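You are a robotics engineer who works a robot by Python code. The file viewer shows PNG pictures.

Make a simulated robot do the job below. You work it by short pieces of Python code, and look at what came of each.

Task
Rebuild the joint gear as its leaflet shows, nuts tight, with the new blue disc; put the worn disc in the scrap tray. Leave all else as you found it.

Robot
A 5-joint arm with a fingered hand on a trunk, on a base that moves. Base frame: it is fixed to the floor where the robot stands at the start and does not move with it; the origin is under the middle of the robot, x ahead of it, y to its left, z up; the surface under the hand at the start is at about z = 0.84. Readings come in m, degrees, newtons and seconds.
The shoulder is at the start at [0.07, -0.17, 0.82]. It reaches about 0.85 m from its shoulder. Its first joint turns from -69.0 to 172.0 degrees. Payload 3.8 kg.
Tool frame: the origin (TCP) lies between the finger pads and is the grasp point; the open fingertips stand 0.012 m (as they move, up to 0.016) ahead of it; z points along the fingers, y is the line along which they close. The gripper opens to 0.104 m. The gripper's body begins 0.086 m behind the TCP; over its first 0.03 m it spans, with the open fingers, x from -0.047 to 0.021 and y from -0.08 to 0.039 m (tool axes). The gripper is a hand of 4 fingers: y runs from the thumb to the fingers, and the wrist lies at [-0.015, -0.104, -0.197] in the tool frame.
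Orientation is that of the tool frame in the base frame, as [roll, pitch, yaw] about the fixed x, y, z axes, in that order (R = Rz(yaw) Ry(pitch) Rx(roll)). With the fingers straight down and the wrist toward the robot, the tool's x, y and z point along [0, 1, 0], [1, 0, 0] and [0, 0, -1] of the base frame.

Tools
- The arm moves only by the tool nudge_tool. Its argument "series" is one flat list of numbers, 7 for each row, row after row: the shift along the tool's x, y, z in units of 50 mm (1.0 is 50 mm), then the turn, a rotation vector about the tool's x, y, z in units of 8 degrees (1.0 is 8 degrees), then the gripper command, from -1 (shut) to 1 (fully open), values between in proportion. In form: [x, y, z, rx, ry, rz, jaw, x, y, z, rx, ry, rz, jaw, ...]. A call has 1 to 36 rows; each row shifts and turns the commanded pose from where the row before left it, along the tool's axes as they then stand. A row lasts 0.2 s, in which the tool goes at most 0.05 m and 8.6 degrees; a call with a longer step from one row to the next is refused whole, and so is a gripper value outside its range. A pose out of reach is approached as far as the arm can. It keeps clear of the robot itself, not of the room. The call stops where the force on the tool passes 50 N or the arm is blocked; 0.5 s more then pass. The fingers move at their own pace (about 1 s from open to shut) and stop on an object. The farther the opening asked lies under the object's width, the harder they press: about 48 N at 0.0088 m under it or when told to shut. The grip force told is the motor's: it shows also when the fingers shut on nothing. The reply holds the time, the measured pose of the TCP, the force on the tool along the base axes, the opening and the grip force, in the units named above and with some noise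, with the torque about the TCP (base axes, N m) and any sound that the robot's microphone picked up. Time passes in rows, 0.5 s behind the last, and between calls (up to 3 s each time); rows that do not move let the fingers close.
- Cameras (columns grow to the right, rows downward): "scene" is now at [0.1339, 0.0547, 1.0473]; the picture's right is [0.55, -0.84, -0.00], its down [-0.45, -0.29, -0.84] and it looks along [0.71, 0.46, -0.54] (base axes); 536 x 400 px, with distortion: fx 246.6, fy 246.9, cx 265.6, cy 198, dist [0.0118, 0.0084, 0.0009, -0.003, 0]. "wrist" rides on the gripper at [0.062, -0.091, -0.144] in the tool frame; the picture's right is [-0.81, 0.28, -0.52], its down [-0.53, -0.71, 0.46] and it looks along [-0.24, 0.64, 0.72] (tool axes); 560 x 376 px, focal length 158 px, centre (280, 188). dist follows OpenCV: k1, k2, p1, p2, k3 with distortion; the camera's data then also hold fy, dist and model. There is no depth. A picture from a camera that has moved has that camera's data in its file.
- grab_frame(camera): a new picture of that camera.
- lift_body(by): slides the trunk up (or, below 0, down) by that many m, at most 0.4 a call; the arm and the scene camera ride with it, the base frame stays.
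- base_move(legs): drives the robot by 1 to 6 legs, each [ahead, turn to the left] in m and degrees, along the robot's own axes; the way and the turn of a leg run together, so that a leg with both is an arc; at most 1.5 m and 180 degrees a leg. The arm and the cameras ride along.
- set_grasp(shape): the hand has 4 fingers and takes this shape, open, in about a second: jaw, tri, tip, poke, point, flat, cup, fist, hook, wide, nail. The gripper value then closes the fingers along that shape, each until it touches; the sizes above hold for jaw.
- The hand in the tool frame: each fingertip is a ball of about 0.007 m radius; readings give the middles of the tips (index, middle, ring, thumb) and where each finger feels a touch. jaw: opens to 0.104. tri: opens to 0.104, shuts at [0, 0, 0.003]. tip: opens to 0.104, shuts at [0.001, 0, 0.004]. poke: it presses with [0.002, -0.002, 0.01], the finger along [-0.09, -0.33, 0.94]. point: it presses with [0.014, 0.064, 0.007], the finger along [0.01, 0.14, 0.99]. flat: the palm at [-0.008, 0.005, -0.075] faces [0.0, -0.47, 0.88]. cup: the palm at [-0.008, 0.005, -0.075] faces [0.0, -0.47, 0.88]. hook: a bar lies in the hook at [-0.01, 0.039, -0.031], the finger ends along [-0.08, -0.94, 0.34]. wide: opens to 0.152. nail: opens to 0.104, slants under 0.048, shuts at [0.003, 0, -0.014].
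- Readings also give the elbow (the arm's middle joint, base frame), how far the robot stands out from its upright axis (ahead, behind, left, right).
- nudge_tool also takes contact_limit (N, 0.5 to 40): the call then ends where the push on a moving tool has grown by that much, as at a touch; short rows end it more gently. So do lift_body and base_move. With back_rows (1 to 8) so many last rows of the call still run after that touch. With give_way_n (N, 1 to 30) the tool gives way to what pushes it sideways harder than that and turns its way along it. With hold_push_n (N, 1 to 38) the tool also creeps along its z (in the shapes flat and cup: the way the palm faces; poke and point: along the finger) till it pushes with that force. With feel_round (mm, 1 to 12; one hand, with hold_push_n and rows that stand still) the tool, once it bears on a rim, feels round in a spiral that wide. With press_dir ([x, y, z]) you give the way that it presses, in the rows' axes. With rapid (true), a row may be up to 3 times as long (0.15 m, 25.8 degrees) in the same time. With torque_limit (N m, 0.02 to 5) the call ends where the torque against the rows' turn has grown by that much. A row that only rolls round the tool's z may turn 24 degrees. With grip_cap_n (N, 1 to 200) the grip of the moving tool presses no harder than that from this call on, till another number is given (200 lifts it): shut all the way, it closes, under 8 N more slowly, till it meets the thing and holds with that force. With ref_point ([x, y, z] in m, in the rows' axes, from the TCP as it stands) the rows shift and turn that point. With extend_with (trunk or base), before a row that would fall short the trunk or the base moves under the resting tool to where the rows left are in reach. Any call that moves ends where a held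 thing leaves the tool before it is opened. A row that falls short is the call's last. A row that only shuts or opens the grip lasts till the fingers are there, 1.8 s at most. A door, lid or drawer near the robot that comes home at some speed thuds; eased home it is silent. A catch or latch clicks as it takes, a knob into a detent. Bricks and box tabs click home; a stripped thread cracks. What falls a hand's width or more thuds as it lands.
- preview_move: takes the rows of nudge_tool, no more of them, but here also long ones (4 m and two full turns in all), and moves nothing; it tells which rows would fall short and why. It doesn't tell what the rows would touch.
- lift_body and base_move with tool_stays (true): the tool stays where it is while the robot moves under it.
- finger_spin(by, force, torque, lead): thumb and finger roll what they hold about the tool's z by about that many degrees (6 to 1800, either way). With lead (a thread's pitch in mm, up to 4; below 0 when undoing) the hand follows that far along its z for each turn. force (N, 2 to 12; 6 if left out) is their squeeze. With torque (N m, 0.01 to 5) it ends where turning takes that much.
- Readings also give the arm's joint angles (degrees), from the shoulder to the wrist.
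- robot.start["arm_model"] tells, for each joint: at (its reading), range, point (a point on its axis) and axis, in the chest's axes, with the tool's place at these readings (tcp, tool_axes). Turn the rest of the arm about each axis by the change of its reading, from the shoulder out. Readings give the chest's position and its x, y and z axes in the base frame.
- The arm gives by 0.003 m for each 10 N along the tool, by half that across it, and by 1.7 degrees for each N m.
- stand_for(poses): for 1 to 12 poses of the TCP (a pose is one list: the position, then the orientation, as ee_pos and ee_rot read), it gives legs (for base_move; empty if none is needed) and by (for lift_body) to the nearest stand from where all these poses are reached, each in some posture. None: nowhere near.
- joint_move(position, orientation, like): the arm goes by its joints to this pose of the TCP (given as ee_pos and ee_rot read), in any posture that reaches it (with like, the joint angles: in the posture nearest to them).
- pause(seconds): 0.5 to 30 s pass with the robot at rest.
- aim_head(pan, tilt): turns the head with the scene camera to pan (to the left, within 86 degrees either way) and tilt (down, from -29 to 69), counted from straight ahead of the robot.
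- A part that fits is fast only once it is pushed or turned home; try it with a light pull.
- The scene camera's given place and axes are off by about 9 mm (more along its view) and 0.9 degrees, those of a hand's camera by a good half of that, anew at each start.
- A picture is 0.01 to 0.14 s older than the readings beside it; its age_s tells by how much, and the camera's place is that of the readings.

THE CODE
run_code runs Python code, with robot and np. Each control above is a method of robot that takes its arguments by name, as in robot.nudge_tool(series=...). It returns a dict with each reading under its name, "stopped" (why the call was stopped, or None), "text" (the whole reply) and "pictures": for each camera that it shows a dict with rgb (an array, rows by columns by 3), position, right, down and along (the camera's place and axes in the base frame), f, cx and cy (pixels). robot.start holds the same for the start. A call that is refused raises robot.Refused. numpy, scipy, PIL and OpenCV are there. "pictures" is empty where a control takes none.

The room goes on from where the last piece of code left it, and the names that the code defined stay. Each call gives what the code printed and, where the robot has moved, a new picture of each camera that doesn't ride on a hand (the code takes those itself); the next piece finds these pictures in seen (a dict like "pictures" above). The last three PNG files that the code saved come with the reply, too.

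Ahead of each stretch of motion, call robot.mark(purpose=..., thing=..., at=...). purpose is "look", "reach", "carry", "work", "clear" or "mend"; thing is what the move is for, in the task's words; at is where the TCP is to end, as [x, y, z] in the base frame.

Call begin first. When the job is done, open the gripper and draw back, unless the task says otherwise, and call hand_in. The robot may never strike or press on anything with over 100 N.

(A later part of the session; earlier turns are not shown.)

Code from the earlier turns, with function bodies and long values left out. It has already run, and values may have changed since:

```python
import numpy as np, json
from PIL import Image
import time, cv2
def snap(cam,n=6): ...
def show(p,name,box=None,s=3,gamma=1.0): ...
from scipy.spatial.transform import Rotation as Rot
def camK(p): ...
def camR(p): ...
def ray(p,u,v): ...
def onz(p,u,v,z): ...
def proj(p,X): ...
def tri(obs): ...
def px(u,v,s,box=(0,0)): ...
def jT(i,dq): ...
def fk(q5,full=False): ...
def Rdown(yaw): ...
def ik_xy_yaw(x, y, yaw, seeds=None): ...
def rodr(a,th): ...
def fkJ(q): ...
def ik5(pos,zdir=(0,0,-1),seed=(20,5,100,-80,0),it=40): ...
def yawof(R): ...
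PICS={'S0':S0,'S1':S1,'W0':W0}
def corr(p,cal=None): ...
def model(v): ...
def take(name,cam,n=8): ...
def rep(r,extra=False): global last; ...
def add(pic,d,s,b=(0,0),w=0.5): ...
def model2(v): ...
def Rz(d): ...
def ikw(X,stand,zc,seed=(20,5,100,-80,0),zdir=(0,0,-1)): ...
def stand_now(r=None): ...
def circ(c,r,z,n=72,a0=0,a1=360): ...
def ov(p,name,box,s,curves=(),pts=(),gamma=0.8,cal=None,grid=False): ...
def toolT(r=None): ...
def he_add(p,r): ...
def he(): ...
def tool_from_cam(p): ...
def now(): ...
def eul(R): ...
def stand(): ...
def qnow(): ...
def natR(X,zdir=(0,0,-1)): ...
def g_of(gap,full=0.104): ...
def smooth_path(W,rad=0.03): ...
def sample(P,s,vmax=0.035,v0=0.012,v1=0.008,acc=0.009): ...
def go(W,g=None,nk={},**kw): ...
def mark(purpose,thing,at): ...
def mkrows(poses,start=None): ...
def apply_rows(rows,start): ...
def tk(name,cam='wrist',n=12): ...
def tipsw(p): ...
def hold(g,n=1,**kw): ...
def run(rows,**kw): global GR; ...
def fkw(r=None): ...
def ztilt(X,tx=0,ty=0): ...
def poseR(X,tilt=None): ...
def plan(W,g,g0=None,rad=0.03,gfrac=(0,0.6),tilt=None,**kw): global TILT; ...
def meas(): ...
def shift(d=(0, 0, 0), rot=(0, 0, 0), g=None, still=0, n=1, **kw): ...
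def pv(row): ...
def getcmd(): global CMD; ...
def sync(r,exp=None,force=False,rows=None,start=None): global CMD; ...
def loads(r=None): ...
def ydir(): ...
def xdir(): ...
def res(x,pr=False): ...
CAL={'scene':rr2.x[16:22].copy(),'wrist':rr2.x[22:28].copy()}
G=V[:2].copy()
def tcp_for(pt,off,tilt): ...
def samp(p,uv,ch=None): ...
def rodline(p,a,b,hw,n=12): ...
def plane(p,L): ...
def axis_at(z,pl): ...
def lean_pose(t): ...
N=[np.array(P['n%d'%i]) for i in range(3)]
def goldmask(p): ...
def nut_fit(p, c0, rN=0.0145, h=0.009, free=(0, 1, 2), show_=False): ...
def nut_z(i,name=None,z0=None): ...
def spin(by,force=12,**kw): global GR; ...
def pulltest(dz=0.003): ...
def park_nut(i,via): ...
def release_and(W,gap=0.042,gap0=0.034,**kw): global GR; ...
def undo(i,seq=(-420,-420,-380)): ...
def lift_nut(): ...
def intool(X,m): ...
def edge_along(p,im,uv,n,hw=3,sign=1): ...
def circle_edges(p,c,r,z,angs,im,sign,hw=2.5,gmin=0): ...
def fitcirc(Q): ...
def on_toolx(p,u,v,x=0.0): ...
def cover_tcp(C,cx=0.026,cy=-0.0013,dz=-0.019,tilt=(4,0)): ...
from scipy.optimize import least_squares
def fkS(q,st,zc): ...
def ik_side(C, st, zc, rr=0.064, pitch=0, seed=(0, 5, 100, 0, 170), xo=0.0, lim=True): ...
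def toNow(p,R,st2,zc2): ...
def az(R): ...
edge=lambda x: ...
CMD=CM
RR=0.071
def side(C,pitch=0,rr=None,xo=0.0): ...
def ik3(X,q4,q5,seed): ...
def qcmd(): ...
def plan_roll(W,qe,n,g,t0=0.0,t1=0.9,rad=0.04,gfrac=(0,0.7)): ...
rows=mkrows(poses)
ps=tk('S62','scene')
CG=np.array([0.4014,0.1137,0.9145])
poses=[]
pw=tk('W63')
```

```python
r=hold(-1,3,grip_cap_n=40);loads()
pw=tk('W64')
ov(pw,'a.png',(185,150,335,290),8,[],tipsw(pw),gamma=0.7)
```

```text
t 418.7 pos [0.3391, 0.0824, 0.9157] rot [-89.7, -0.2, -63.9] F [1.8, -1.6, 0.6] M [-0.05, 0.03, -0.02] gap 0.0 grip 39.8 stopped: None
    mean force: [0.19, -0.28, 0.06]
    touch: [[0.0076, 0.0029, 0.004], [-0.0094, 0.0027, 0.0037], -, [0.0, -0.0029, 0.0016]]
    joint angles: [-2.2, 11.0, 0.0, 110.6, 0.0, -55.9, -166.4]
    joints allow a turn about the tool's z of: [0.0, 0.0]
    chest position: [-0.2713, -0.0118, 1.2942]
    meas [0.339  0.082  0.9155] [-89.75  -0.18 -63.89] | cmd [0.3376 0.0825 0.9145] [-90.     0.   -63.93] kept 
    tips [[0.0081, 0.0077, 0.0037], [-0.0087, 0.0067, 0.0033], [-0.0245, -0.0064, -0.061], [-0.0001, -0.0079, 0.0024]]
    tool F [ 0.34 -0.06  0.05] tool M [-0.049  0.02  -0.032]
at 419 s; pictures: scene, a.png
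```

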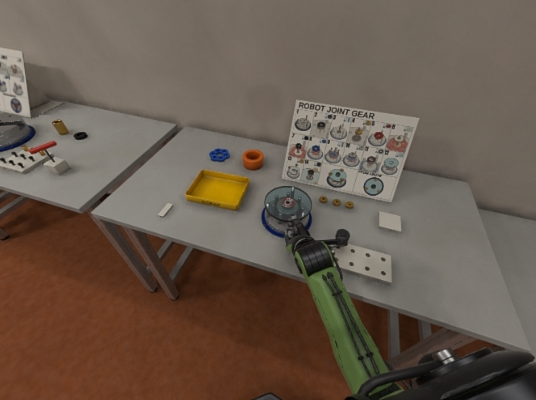

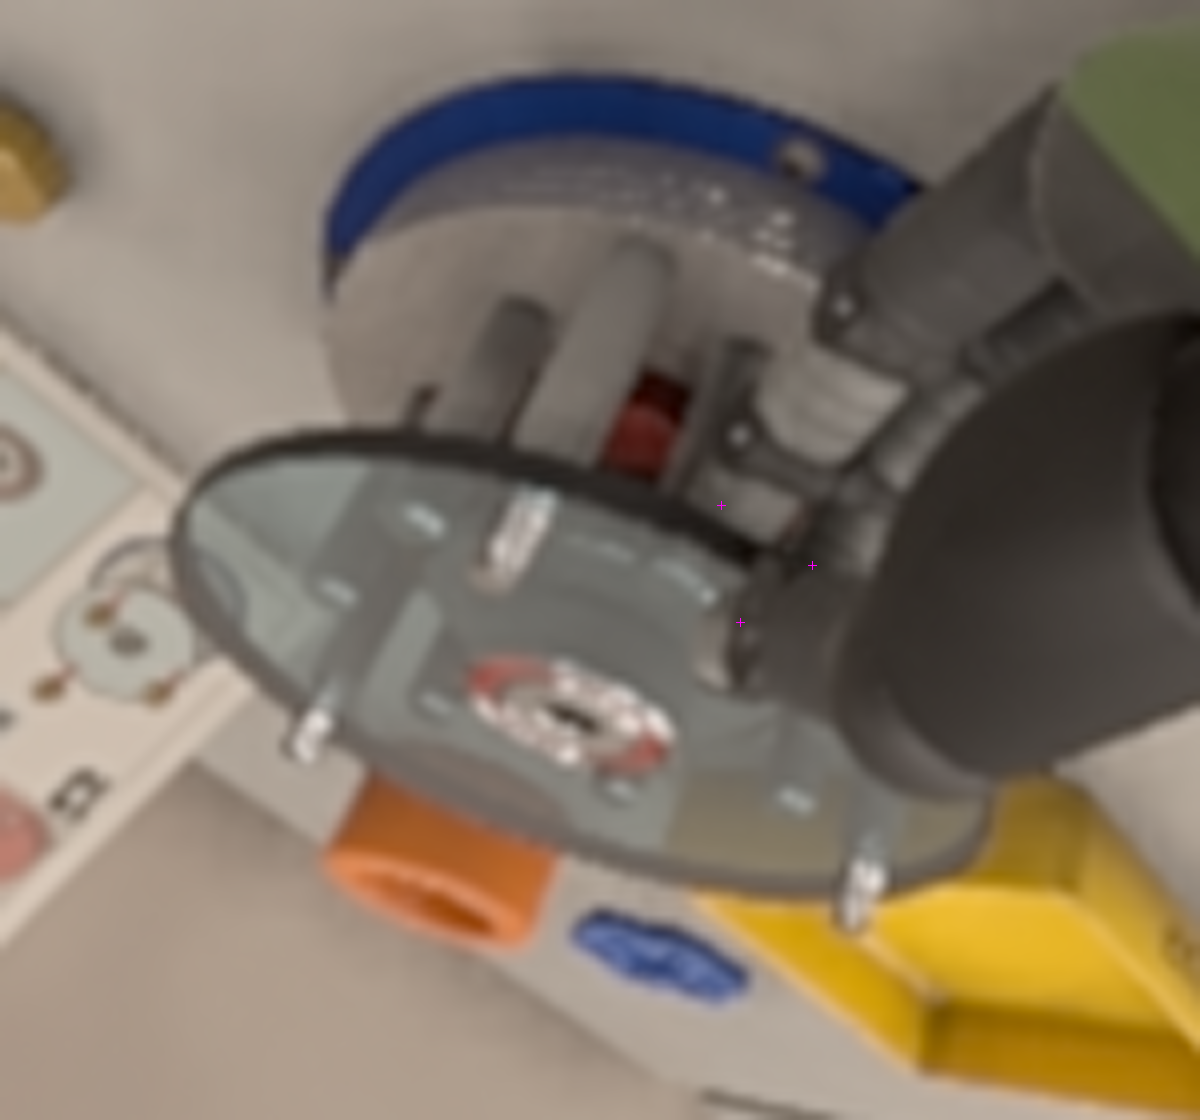

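```python
COVER_SEAT=(CMD[0].copy(),CMD[1].copy());STAND_B=stand()
mark('carry','cover (off the studs, to the bench edge)',side([0.236,0.05,0.8437])[0])
poses=[]
for dz in (0.0015,0.003,0.005,0.007):
    p,R,q=side(CG+[0,0,dz],0);poses.append((p,R,-1))
r=run(mkrows(poses)+[0,0,0,0,0,0,-1.]*2,contact_limit=5);loads()
pw=tk('W65')
a=ov(PICS['W64'],None,(195,185,320,280),9,gamma=0.7);b=ov(pw,None,(195,185,320,280),9,gamma=0.7)
Image.fromarray(np.vstack([a,b])).save('a.png')
```

```text
t 420.1 pos [0.339, 0.0822, 0.9193] rot [-90.1, -0.2, -64.0] F [2.3, 0.3, -0.9] M [-0.07, 0.1, -0.02] gap 0.0 grip 40.2 stopped: None
    mean force: [0.91, 0.1, -1.44]
    touch: [[0.0094, 0.0026, 0.0035], [-0.0085, 0.0033, 0.0038], -, [0.0008, -0.0031, 0.0018]]
    joint angles: [-1.9, 11.0, 0.0, 111.6, 0.0, -57.6, -166.4]
    joints allow a turn about the tool's z of: [0.0, 0.0]
    chest position: [-0.2708, -0.0116, 1.2942]
    meas [0.3387 0.0823 0.9203] [-90.15  -0.18 -63.98] | cmd [0.3376 0.0826 0.9215] [-90.     0.   -64.04] kept 
    tips [[0.0081, 0.0077, 0.0037], [-0.0087, 0.0067, 0.0033], [-0.0253, -0.0047, -0.0647], [-0.0001, -0.0079, 0.0024]]
    tool F [0.31 1.44 0.86] tool M [-0.121  0.02  -0.019]
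at 420 s; pictures: scene, a.png
```

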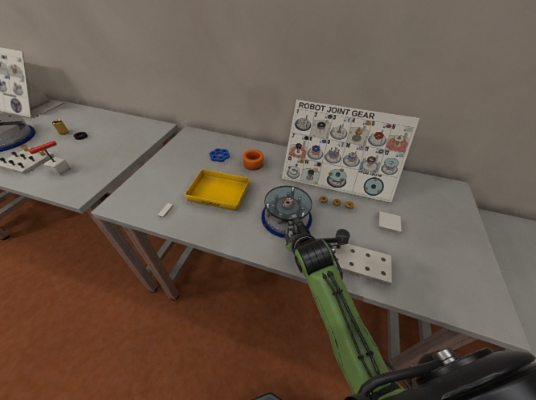

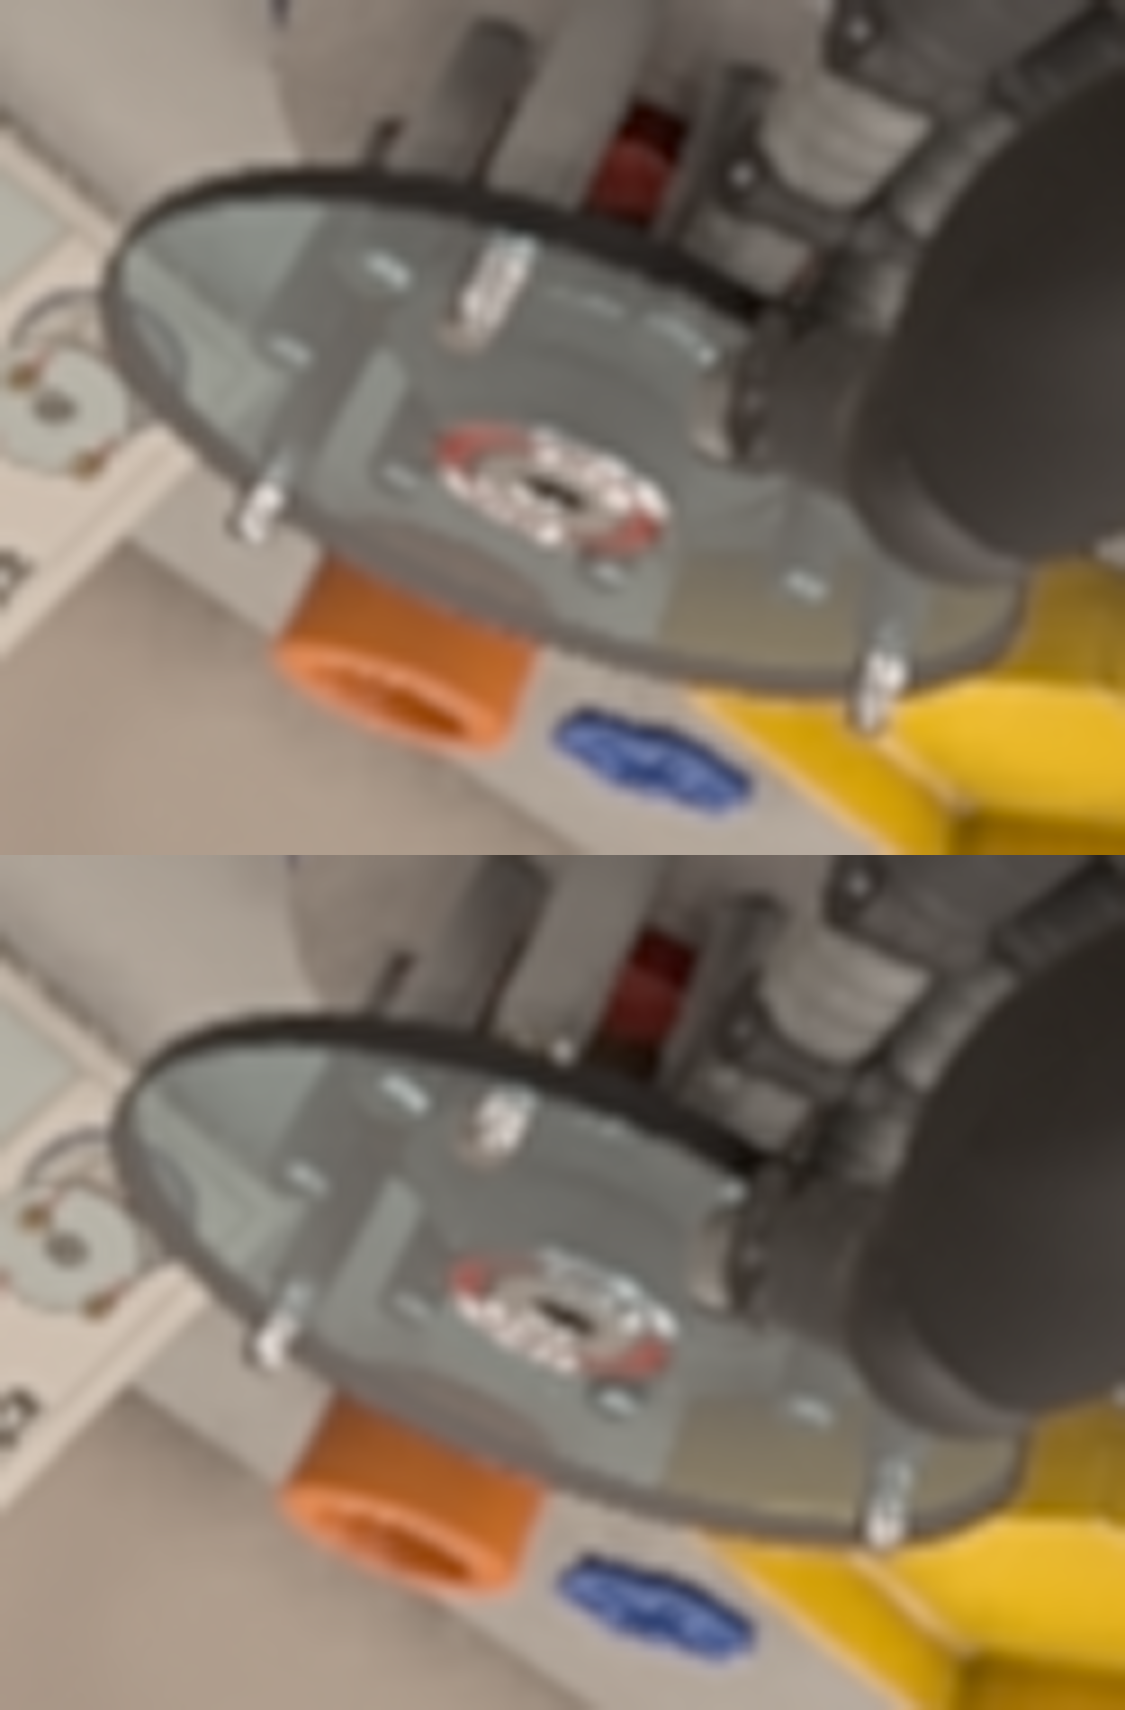

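```python
def cover_fit(p,x0,angs=None,it=4,dbg=None,r=0.077):
    # x: centre (world), tilt about world x,y (deg); uses dark rim band's middle
    c=corr(p);im=p['rgb'].mean(2);x=np.array(x0,float)
    if angs is None: angs=np.r_[np.arange(-128,-70,4),np.arange(-50,-10,4),np.arange(8,108,4)]
    def ring(x,a):
        Rr=Rot.from_rotvec([x[3],x[4],0],degrees=True).as_matrix();a=np.radians(a)
        return x[:3]+(Rr@np.c_[r*np.cos(a),r*np.sin(a),0*a].T).T
    for k in range(it):
        u=proj(c,ring(x,angs));t=proj(c,ring(x,angs+1.))-u;n=np.c_[-t[:,1],t[:,0]];n/=np.linalg.norm(n,axis=1)[:,None]
        hw=4.5 if k==0 else 3.2
        s=np.arange(-hw,hw+.01,0.1);E=[]
        for ui,ni in zip(u,n):
            v=samp(p,ui+s[:,None]*ni,im);g=np.gradient(v);m=np.argmin(v[8:-8])+8
            a_=np.argmin(g[max(m-25,0):m+1])+max(m-25,0);b_=np.argmax(g[m:m+26])+m
            E.append((ui+ni*(s[a_]+s[b_])/2,min(-g[a_],g[b_])))
        w=np.array([e[1] for e in E]);E=np.array([e[0] for e in E]);ok=w>0.4
        f=least_squares(lambda y:(((proj(c,ring(y,angs))-E)*n).sum(1))[ok],x,loss='soft_l1',f_scale=0.2,x_scale=[.001,.001,.001,1,1]);x=f.x
    if dbg:
        a=ov(p,None,dbg[1],dbg[2],[ring(x,np.arange(0,360,3.))],gamma=0.7)
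        for e,o in zip(E,ok):
            q=(e-dbg[1][:2]+.5)*dbg[2]-.5;cv2.circle(a,(int(q[0]),int(q[1])),2,(255,0,0) if o else (0,0,255),-1)
        Image.fromarray(a).save(dbg[0])
    return x,np.std(f.fun),ok.sum()
for n,z in (('W62',0.9145),('W63',0.9145),('W64',0.9145),('W65',0.918)):
    print(n,cover_fit(PICS[n],[0.4006,0.1153,z,0,0],dbg=('a.png',(195,185,320,280),9)))
```

```text
W62 (array([ 0.4044,  0.119 ,  0.9152,  0.137 , -0.088 ]), np.float64(0.2259616571664591), np.int64(44))
W63 (array([ 0.4038,  0.1174,  0.9155, -0.0512, -0.0653]), np.float64(0.2111584243946362), np.int64(42))
W64 (array([ 0.4043,  0.1176,  0.9153, -0.1141, -0.6301]), np.float64(0.3959461551870421), np.int64(44))
W65 (array([ 0.4008,  0.1173,  0.9201, -0.3751,  1.4681]), np.float64(0.31901108615601814), np.int64(44))
at 420 s; pictures: a.png
```

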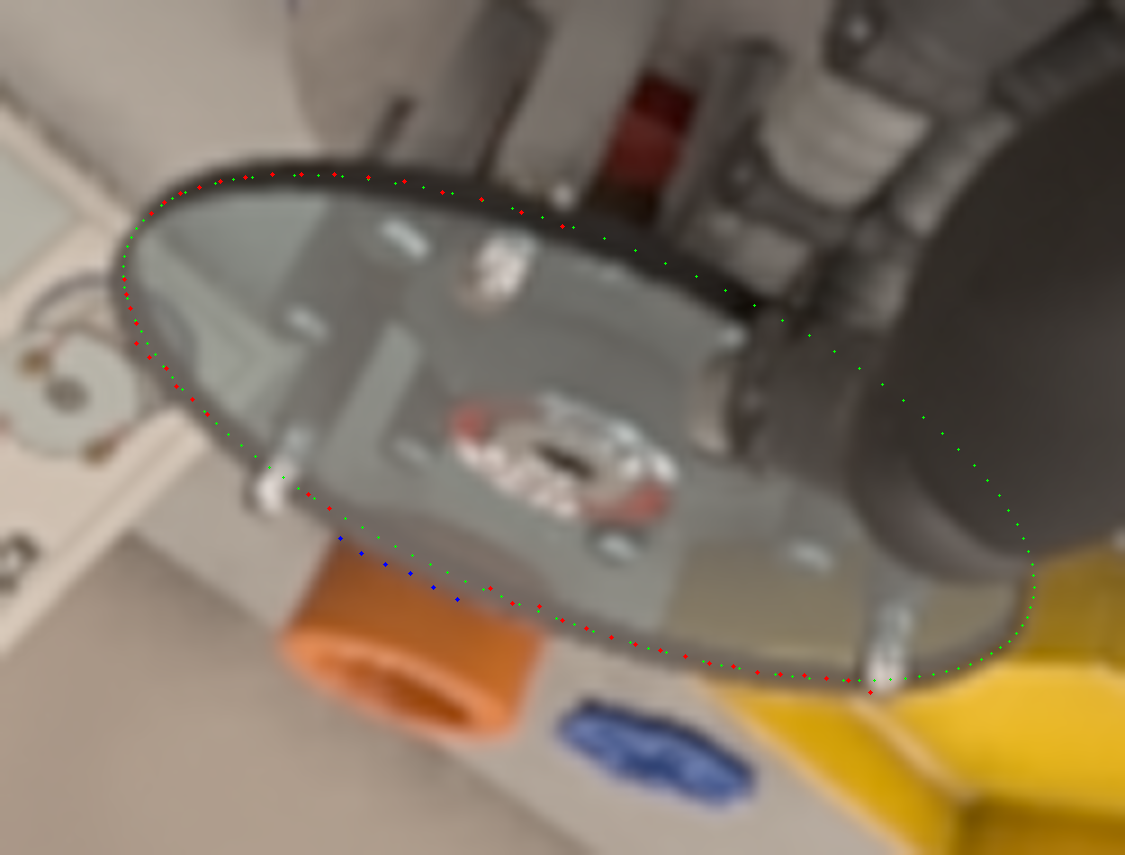

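```python
poses=[]
for dz,pt in ((0.008,1.0),(0.010,1.8),(0.013,1.8),(0.017,1.8),(0.021,1.8),(0.026,1.8),(0.031,1.8)):
    p,R,q=side(CG+[0,0,dz],pt);poses.append((p,R,-1))
r=run(mkrows(poses),contact_limit=4);loads()
pw=tk('W66');ps=tk('S66','scene')
print(cover_fit(pw,[0.403,0.1173,0.945,0,0],dbg=('a.png',(185,155,330,285),8)))
show(ps,'b.png',(240,160,360,260),9,0.8)
```

```text
t 422.0 pos [0.3363, 0.0821, 0.9438] rot [-88.2, 0.0, -63.9] F [0.4, 0.2, -0.8] M [-0.02, 0.07, 0.01] gap 0.0 grip 39.8 stopped: None
    touch: [[0.0092, 0.0034, 0.0032], [-0.0093, 0.0026, 0.0036], -, [-0.0004, -0.0038, 0.0018]]
    joint angles: [-1.8, 11.6, 0.0, 115.1, 0.0, -59.5, -165.8]
    joints allow a turn about the tool's z of: [0.0, 0.0]
    chest position: [-0.2712, -0.0115, 1.2942]
    meas [0.3371 0.0819 0.9443] [-88.31  -0.03 -64.  ] | cmd [0.3376 0.0826 0.9455] [-88.2   0.  -64. ] kept 
    tips [[0.0081, 0.0077, 0.0037], [-0.0093, 0.0068, 0.0021], [-0.0253, -0.0047, -0.0647], [-0.0001, -0.0079, 0.0024]]
    tool F [-0.    0.81  0.42] tool M [-0.072 -0.01   0.013]
(array([0.4006, 0.1173, 0.9442, 0.0298, 1.6089]), np.float64(0.4136245819316773), np.int64(47))
at 422 s; pictures: scene, a.png, b.png
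```

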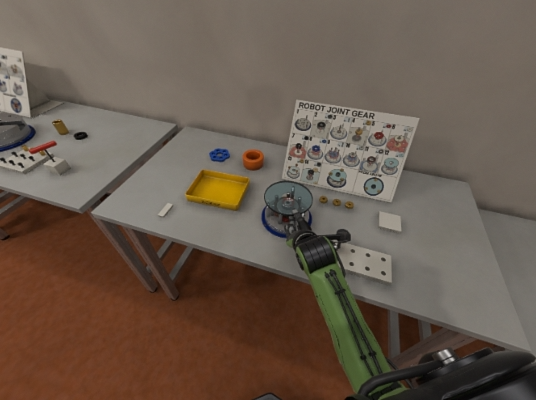

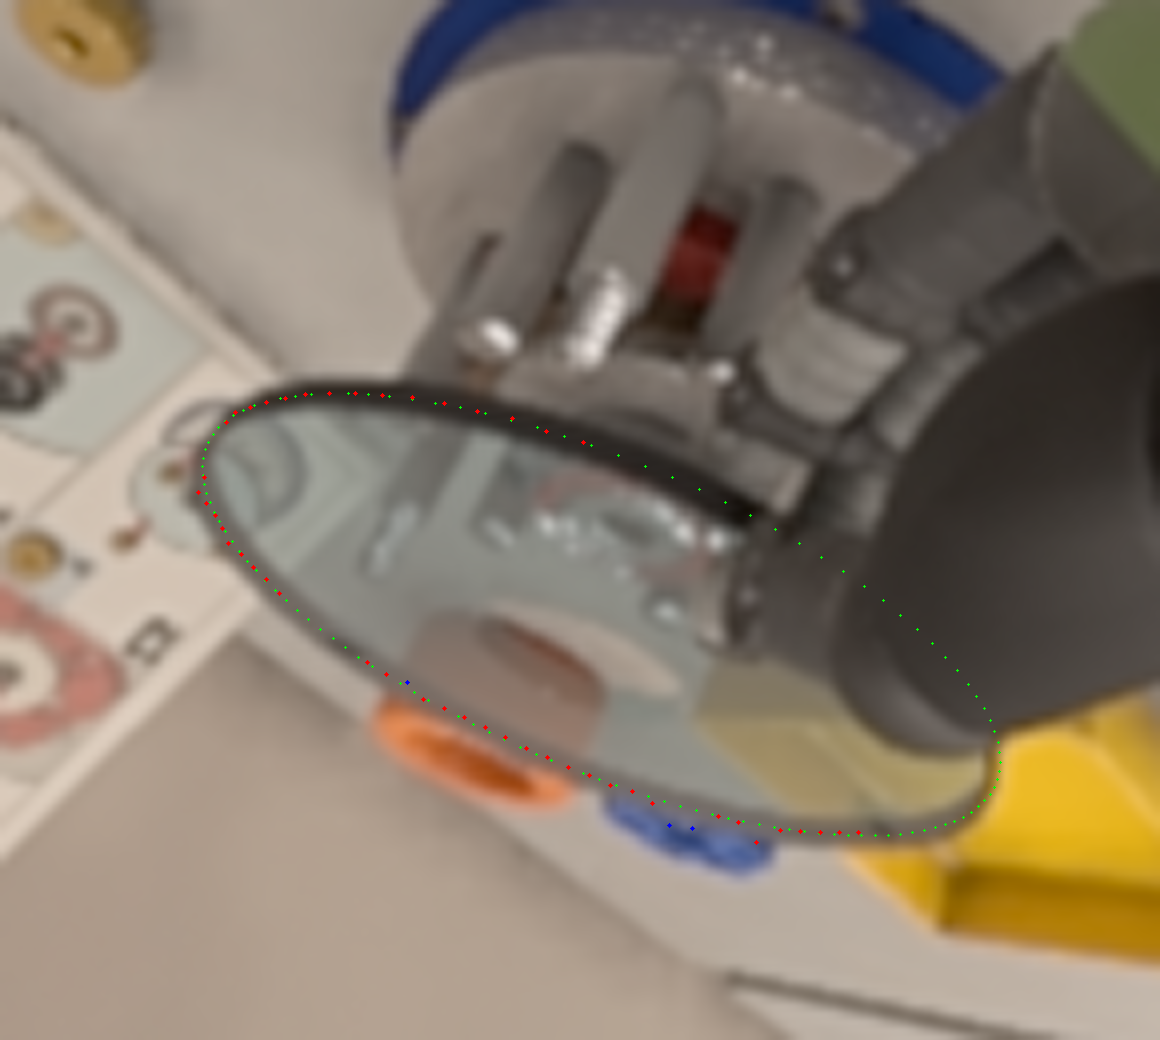

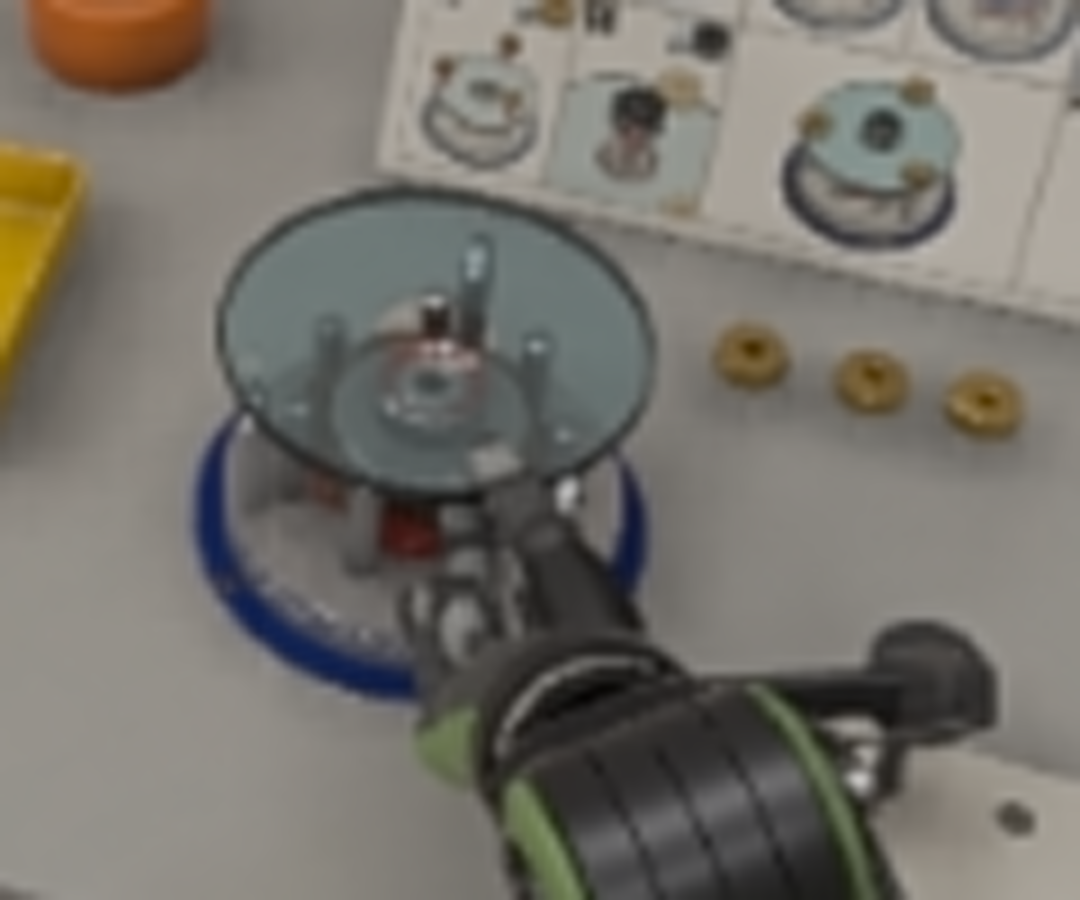

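```python
PITCH=1.8
def cover_c():
    Rc=CMD[1]@Rot.from_rotvec([-PITCH,0,0],degrees=True).as_matrix();return CMD[0]+Rc[:,2]*RR
def plan_side(W,pitch,g=-1,rad=0.03,pf=0.4,**kw):
    global PITCH
    Pp,s=smooth_path([cover_c()]+list(W),rad);X=sample(Pp,s,**kw);n=len(X);poses=[]
    for i,x in enumerate(X):
        p,R,q=side(x,PITCH+(pitch-PITCH)*min(1,(i+1)/(pf*n)));poses.append((p,R,g))
    PITCH=pitch;print('   end q',np.round(q,1),'az',az(R))
    return mkrows(poses)
CP=np.array([0.234,0.05,0.8438])
rows=plan_side([[0.234,0.05,0.9455],[0.234,0.05,0.866]],3.6,rad=0.05,vmax=0.024,v0=0.006,v1=0.005,acc=0.005)
pr=robot.preview_move(series=rows)['text'];print(len(rows)//7,pr)
if pr.startswith('every'):
    r=run(rows);loads()
    pw=tk('W67');ps=tk('S67','scene')
    print(cover_fit(pw,[0.234,0.053,0.865,0,0],dbg=('a.png',(165,135,345,295),7)))
    ov(ps,'b.png',(215,200,345,320),9,[circ(CP,0.077,0.8408)],tipsw(pw))
```

```text
end q [ -36.    13.5  122.   -29.4 -166.9] az 34.67916273481089
13 every row is in reach
fingertips at the last pose, as now bent (base frame): [[0.184, 0.006, 0.859], [0.174, 0.019, 0.859], [0.108, -0.007, 0.867], [0.177, 0.01, 0.873]]
t 425.1 pos [0.1761, 0.0094, 0.8641] rot [-86.4, -0.1, -55.4] F [-0.3, 0.6, -0.6] M [-0.01, 0.06, 0.01] gap 0.0 grip 39.8 stopped: None
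    touch: [[0.0082, 0.0024, 0.0045], [-0.0093, 0.0033, 0.0042], -, [0.0002, -0.0023, 0.0023]]
    joint angles: [-35.8, 13.4, 0.0, 122.0, 0.0, -29.6, -167.1]
    joints allow a turn about the tool's z of: [0.0, 0.0]
    chest position: [-0.2716, -0.0116, 1.2942]
    meas [0.1762 0.0094 0.8648] [-86.49  -0.14 -55.31] | cmd [0.1756 0.0096 0.866 ] [-86.4    0.   -55.32] kept 
    tips [[0.0081, 0.0077, 0.0037], [-0.0093, 0.0068, 0.0021], [-0.0243, -0.0036, -0.0662], [0.0004, -0.0083, 0.0024]]
    tool F [-0.66  0.6   0.06] tool M [-0.055 -0.008  0.026]
(array([ 0.223 ,  0.0447,  0.8713, -1.4967, -0.4345]), np.float64(0.44922616212483146), np.int64(47))
at 425 s; pictures: scene, a.png, b.png
```

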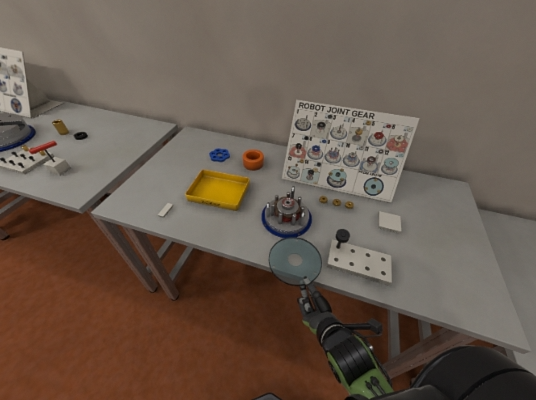

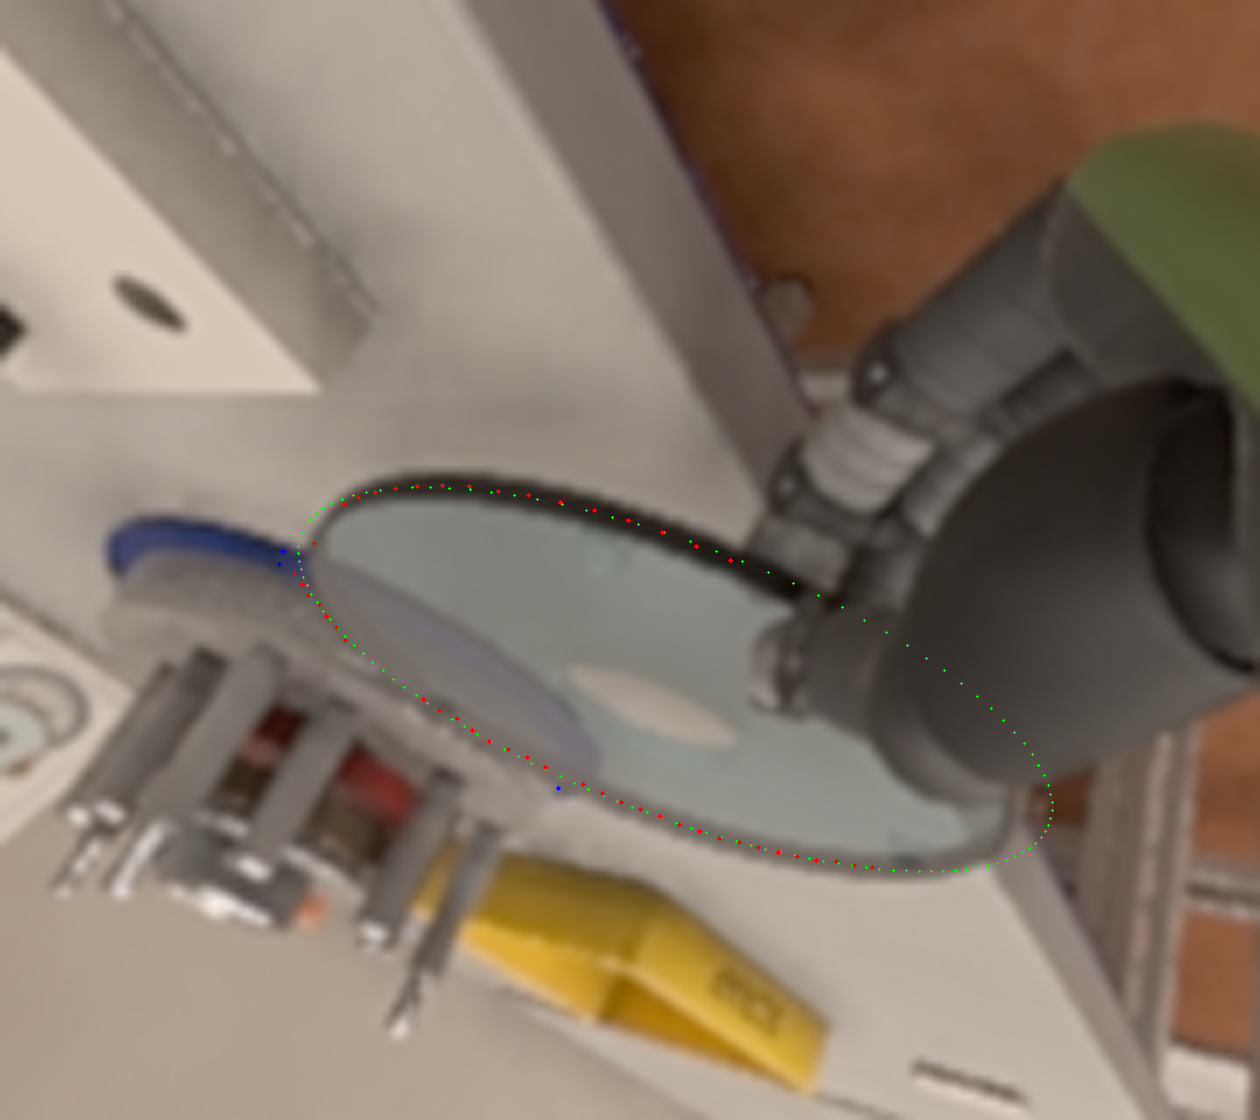

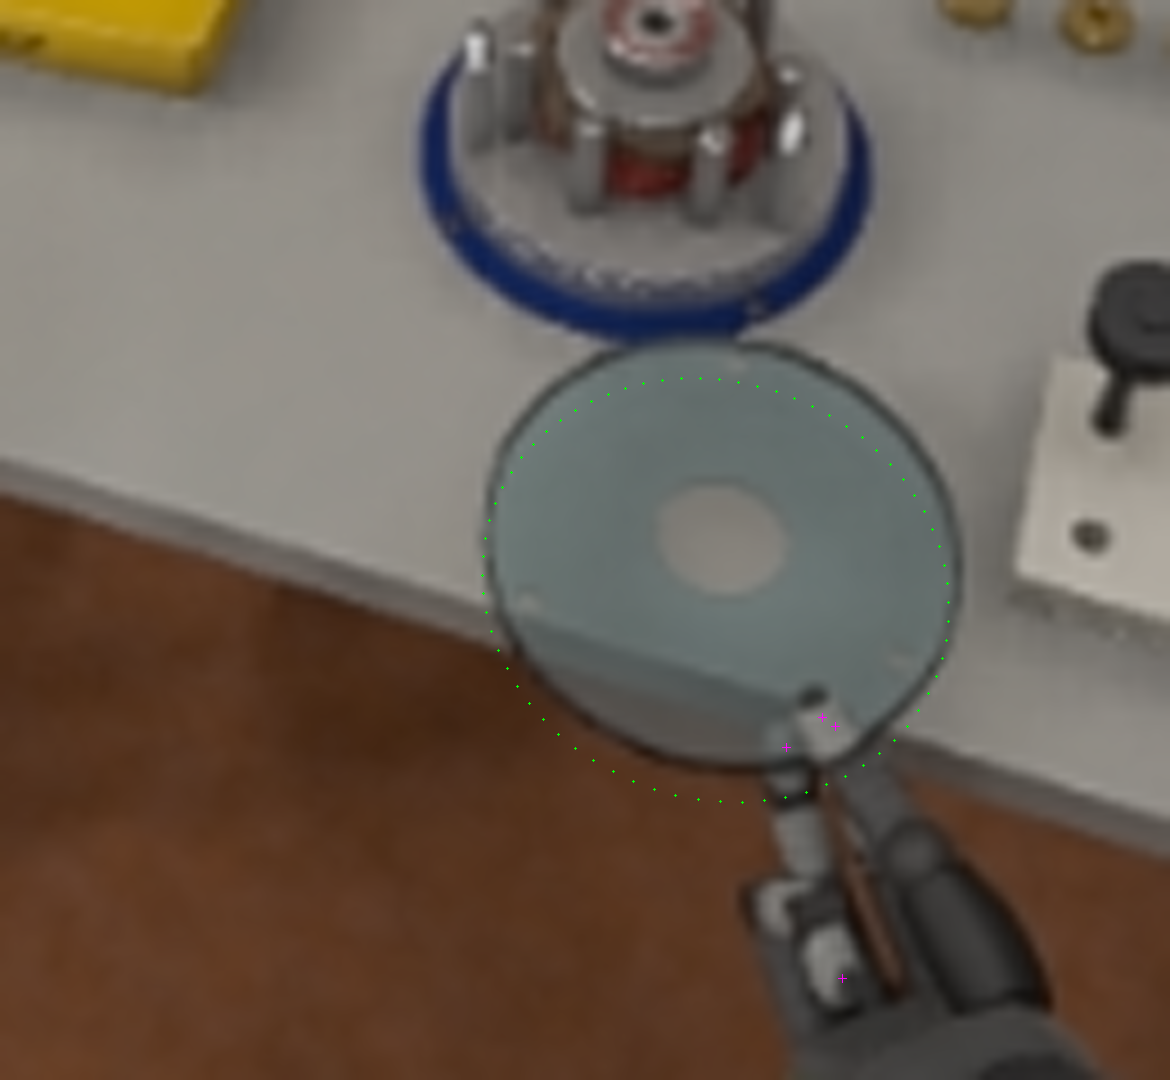

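```python
rows=plan_side([[0.234,0.05,0.8442]],3.4,vmax=0.005,v0=0.005,v1=0.002,acc=0.002)
r=run(rows+[0,0,0,0,0,0,-1.]*2,contact_limit=2.5);loads()
pw=tk('W68');ps=tk('S68','scene')
ov(pw,'a.png',(185,155,330,285),8,[],tipsw(pw),gamma=0.7)
ov(ps,'b.png',(245,220,335,310),12,[circ(CP,0.077,0.8438)],tipsw(pw))
```

```text
end q [ -35.    11.9  117.5  -26.  -168.3] az 34.29173957191112
t 427.0 pos [0.1758, 0.0108, 0.8437] rot [-86.4, 0.0, -55.8] F [0.1, -0.3, -0.7] M [-0.03, 0.04, 0.02] gap 0.0 grip 40.1 stopped: None
    mean force: [-0.13, -0.05, -1.37]
    touch: [[0.0084, 0.0028, 0.0044], [-0.0092, 0.0026, 0.0043], -, [0.0002, -0.0023, 0.002]]
    joint angles: [-35.0, 11.9, 0.0, 117.5, 0.0, -26.0, -168.3]
    joints allow a turn about the tool's z of: [0.0, 0.0]
    chest position: [-0.2714, -0.0116, 1.2942]
    meas [0.1759 0.0098 0.8436] [-86.51  -0.02 -55.73] | cmd [0.1753 0.01   0.8442] [-86.6    0.   -55.71] kept 
    tips [[0.0081, 0.0077, 0.0037], [-0.0093, 0.0068, 0.0021], [-0.0243, -0.0036, -0.0662], [0.0004, -0.0083, 0.0024]]
    tool F [-0.03  1.36 -0.22] tool M [-0.05  -0.02  -0.001]
at 427 s; pictures: scene, a.png, b.png
```

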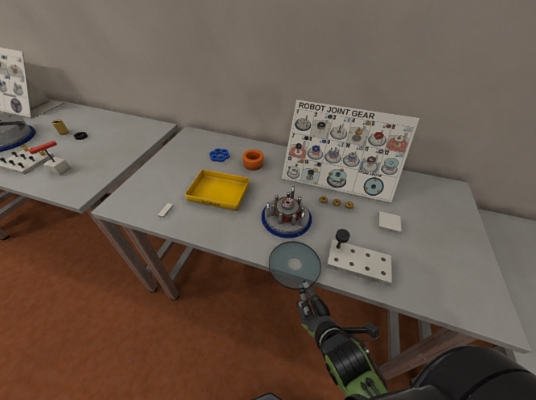

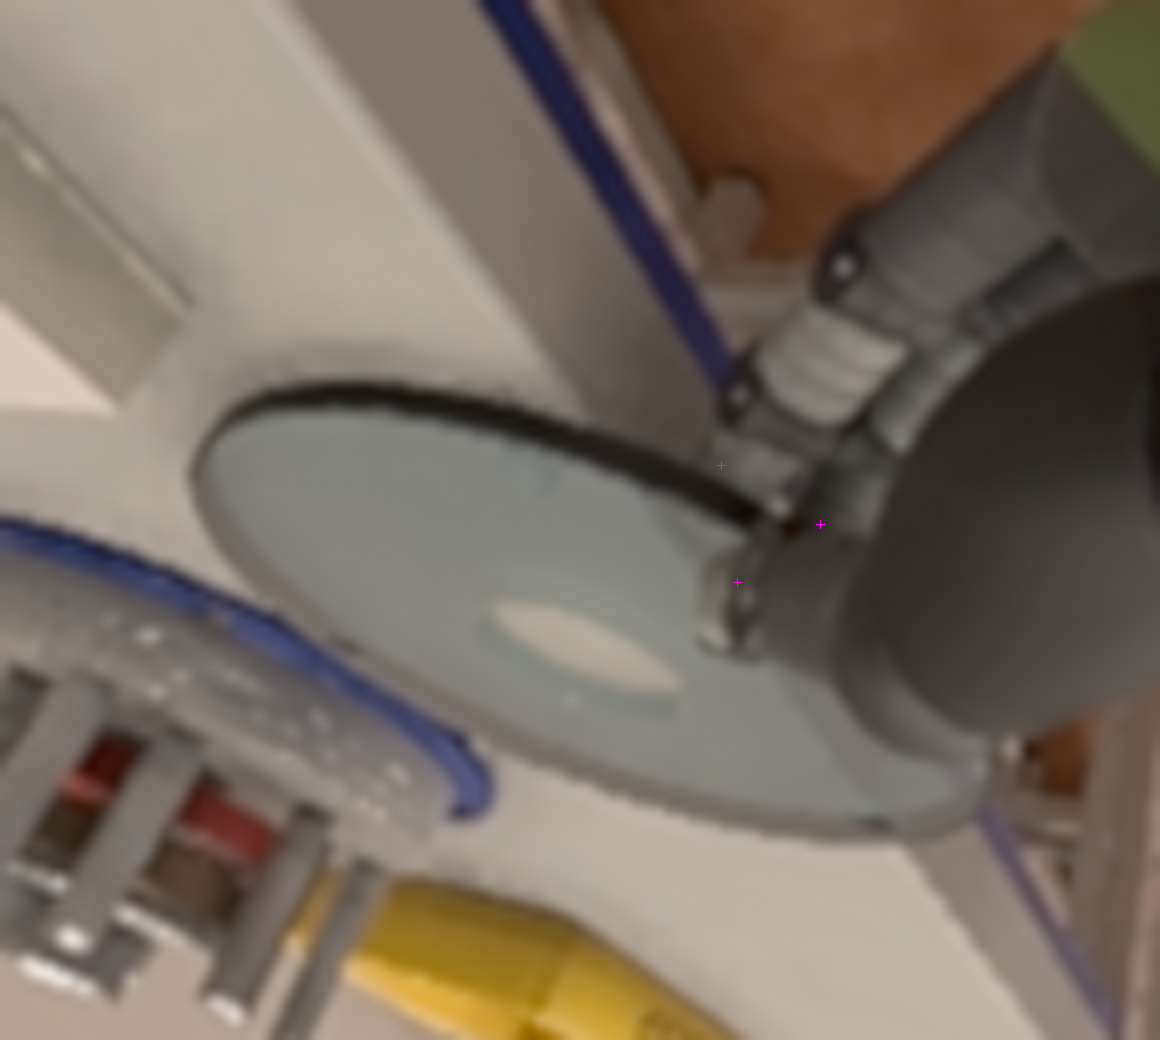

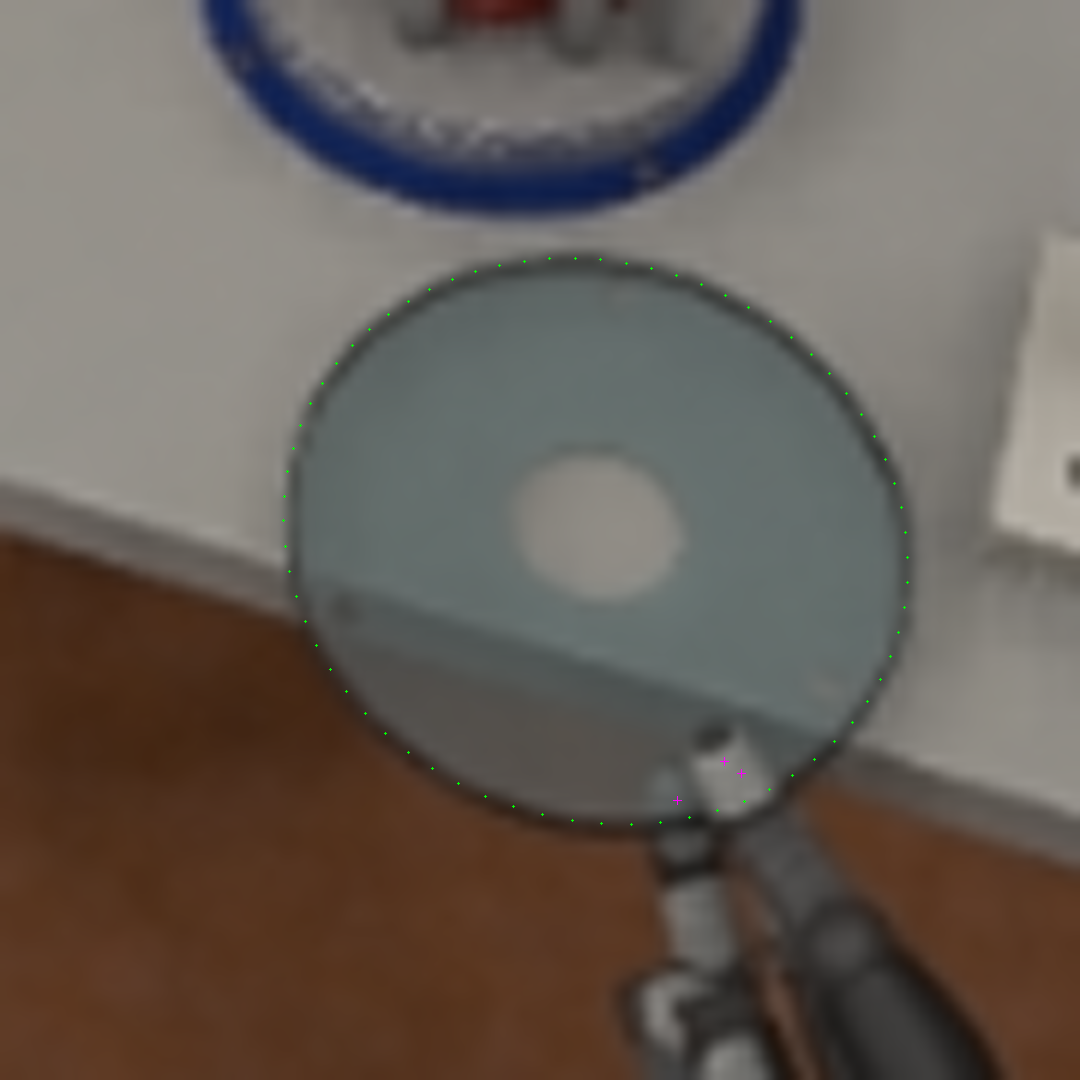

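```python
poses=[]
for z,pt in ((0.8435,2.6),(0.8428,1.8),(0.8422,1.2)):
    p,R,q=side([0.234,0.05,z],pt);poses.append((p,R,-1))
PITCH=1.2
r=run(mkrows(poses)+[0,0,0,0,0,0,-1.]*3,contact_limit=3);loads()
```

```text
t 428.3 pos [0.1742, 0.0109, 0.8424] rot [-88.6, 0.1, -56.3] F [-1.2, -0.6, 0.9] M [-0.02, 0.0, -0.01] gap 0.0 grip 40.4 stopped: None
    mean force: [0.09, -0.4, 0.18]
    touch: [[0.0081, 0.0027, 0.0046], [-0.0097, 0.0029, 0.0046], -, [0.0001, -0.0028, 0.0016]]
    joint angles: [-34.5, 11.4, 0.0, 118.6, 0.0, -29.7, -168.4]
    joints allow a turn about the tool's z of: [0.0, 0.0]
    chest position: [-0.2715, -0.0117, 1.2942]
    meas [0.1755 0.0105 0.8423] [-88.6    0.07 -56.34] | cmd [0.1749 0.0107 0.8422] [-88.8    0.   -56.37] kept 
    tips [[0.0081, 0.0064, 0.0035], [-0.0093, 0.0068, 0.0021], [-0.0243, -0.0036, -0.0662], [0.0004, -0.0083, 0.0024]]
    tool F [ 0.38 -0.18 -0.14] tool M [-0.011  0.01  -0.017]
at 428 s; pictures: scene
```

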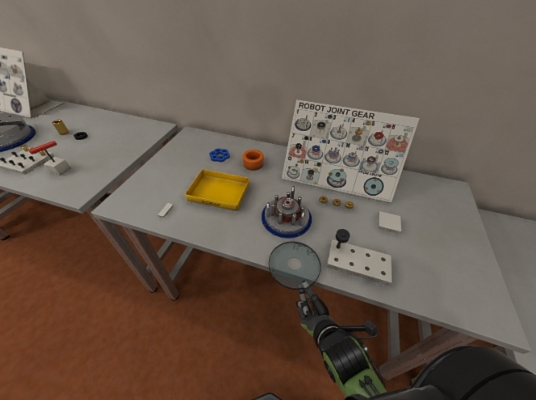

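```python
COVER_PARK=(CMD[0].copy(),CMD[1].copy());tk('W69');tk('S69','scene',24)
mark('clear','cover',CMD[0]-CMD[1][:,2]*0.03)
poses=[]
for d,gap in ((0.003,0.024),(0.010,0.026),(0.020,0.028),(0.030,0.030)):
    p,R,q=side([0.234,0.05,0.8425],1.0,rr=RR+d);poses.append((p,R,g_of(gap)))
r=run([0,0,0,0,0,0,g_of(0.02)]+mkrows(poses));loads()
pw=tk('W70');ps=tk('S70','scene',24)
a=ov(PICS['S69'],None,(255,232,335,298),10);b=ov(ps,None,(255,232,335,298),10)
Image.fromarray(np.hstack([a,b])).save('a.png')
show(ps,'b.png',(255,178,320,243),16,0.8)
show(pw,'c.png',(150,160,330,320),7,0.7)
```

```text
t 430.6 pos [0.151, -0.0082, 0.8433] rot [-88.9, 0.3, -55.0] F [-1.3, -0.5, -0.1] M [0.01, 0.0, 0.0] gap 0.0295 grip 0.1 stopped: None
    joint angles: [-40.0, 13.8, 0.0, 120.5, 0.0, -26.4, -166.6]
    joints allow a turn about the tool's z of: [0.0, 0.0]
    chest position: [-0.2716, -0.0118, 1.2942]
    meas [ 0.1515 -0.0087  0.8426] [-88.96   0.3  -55.02] | cmd [ 0.1514 -0.0081  0.8425] [-89.     0.   -54.87] kept 
    tips [[0.0073, 0.0219, 0.0035], [-0.0082, 0.0224, 0.0034], [-0.0235, -0.0067, -0.0562], [0.0, -0.023, 0.0034]]
    tool F [-0.34  0.08 -1.35] tool M [0.006 0.    0.008]
at 431 s; pictures: scene, a.png, b.png, c.png
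```

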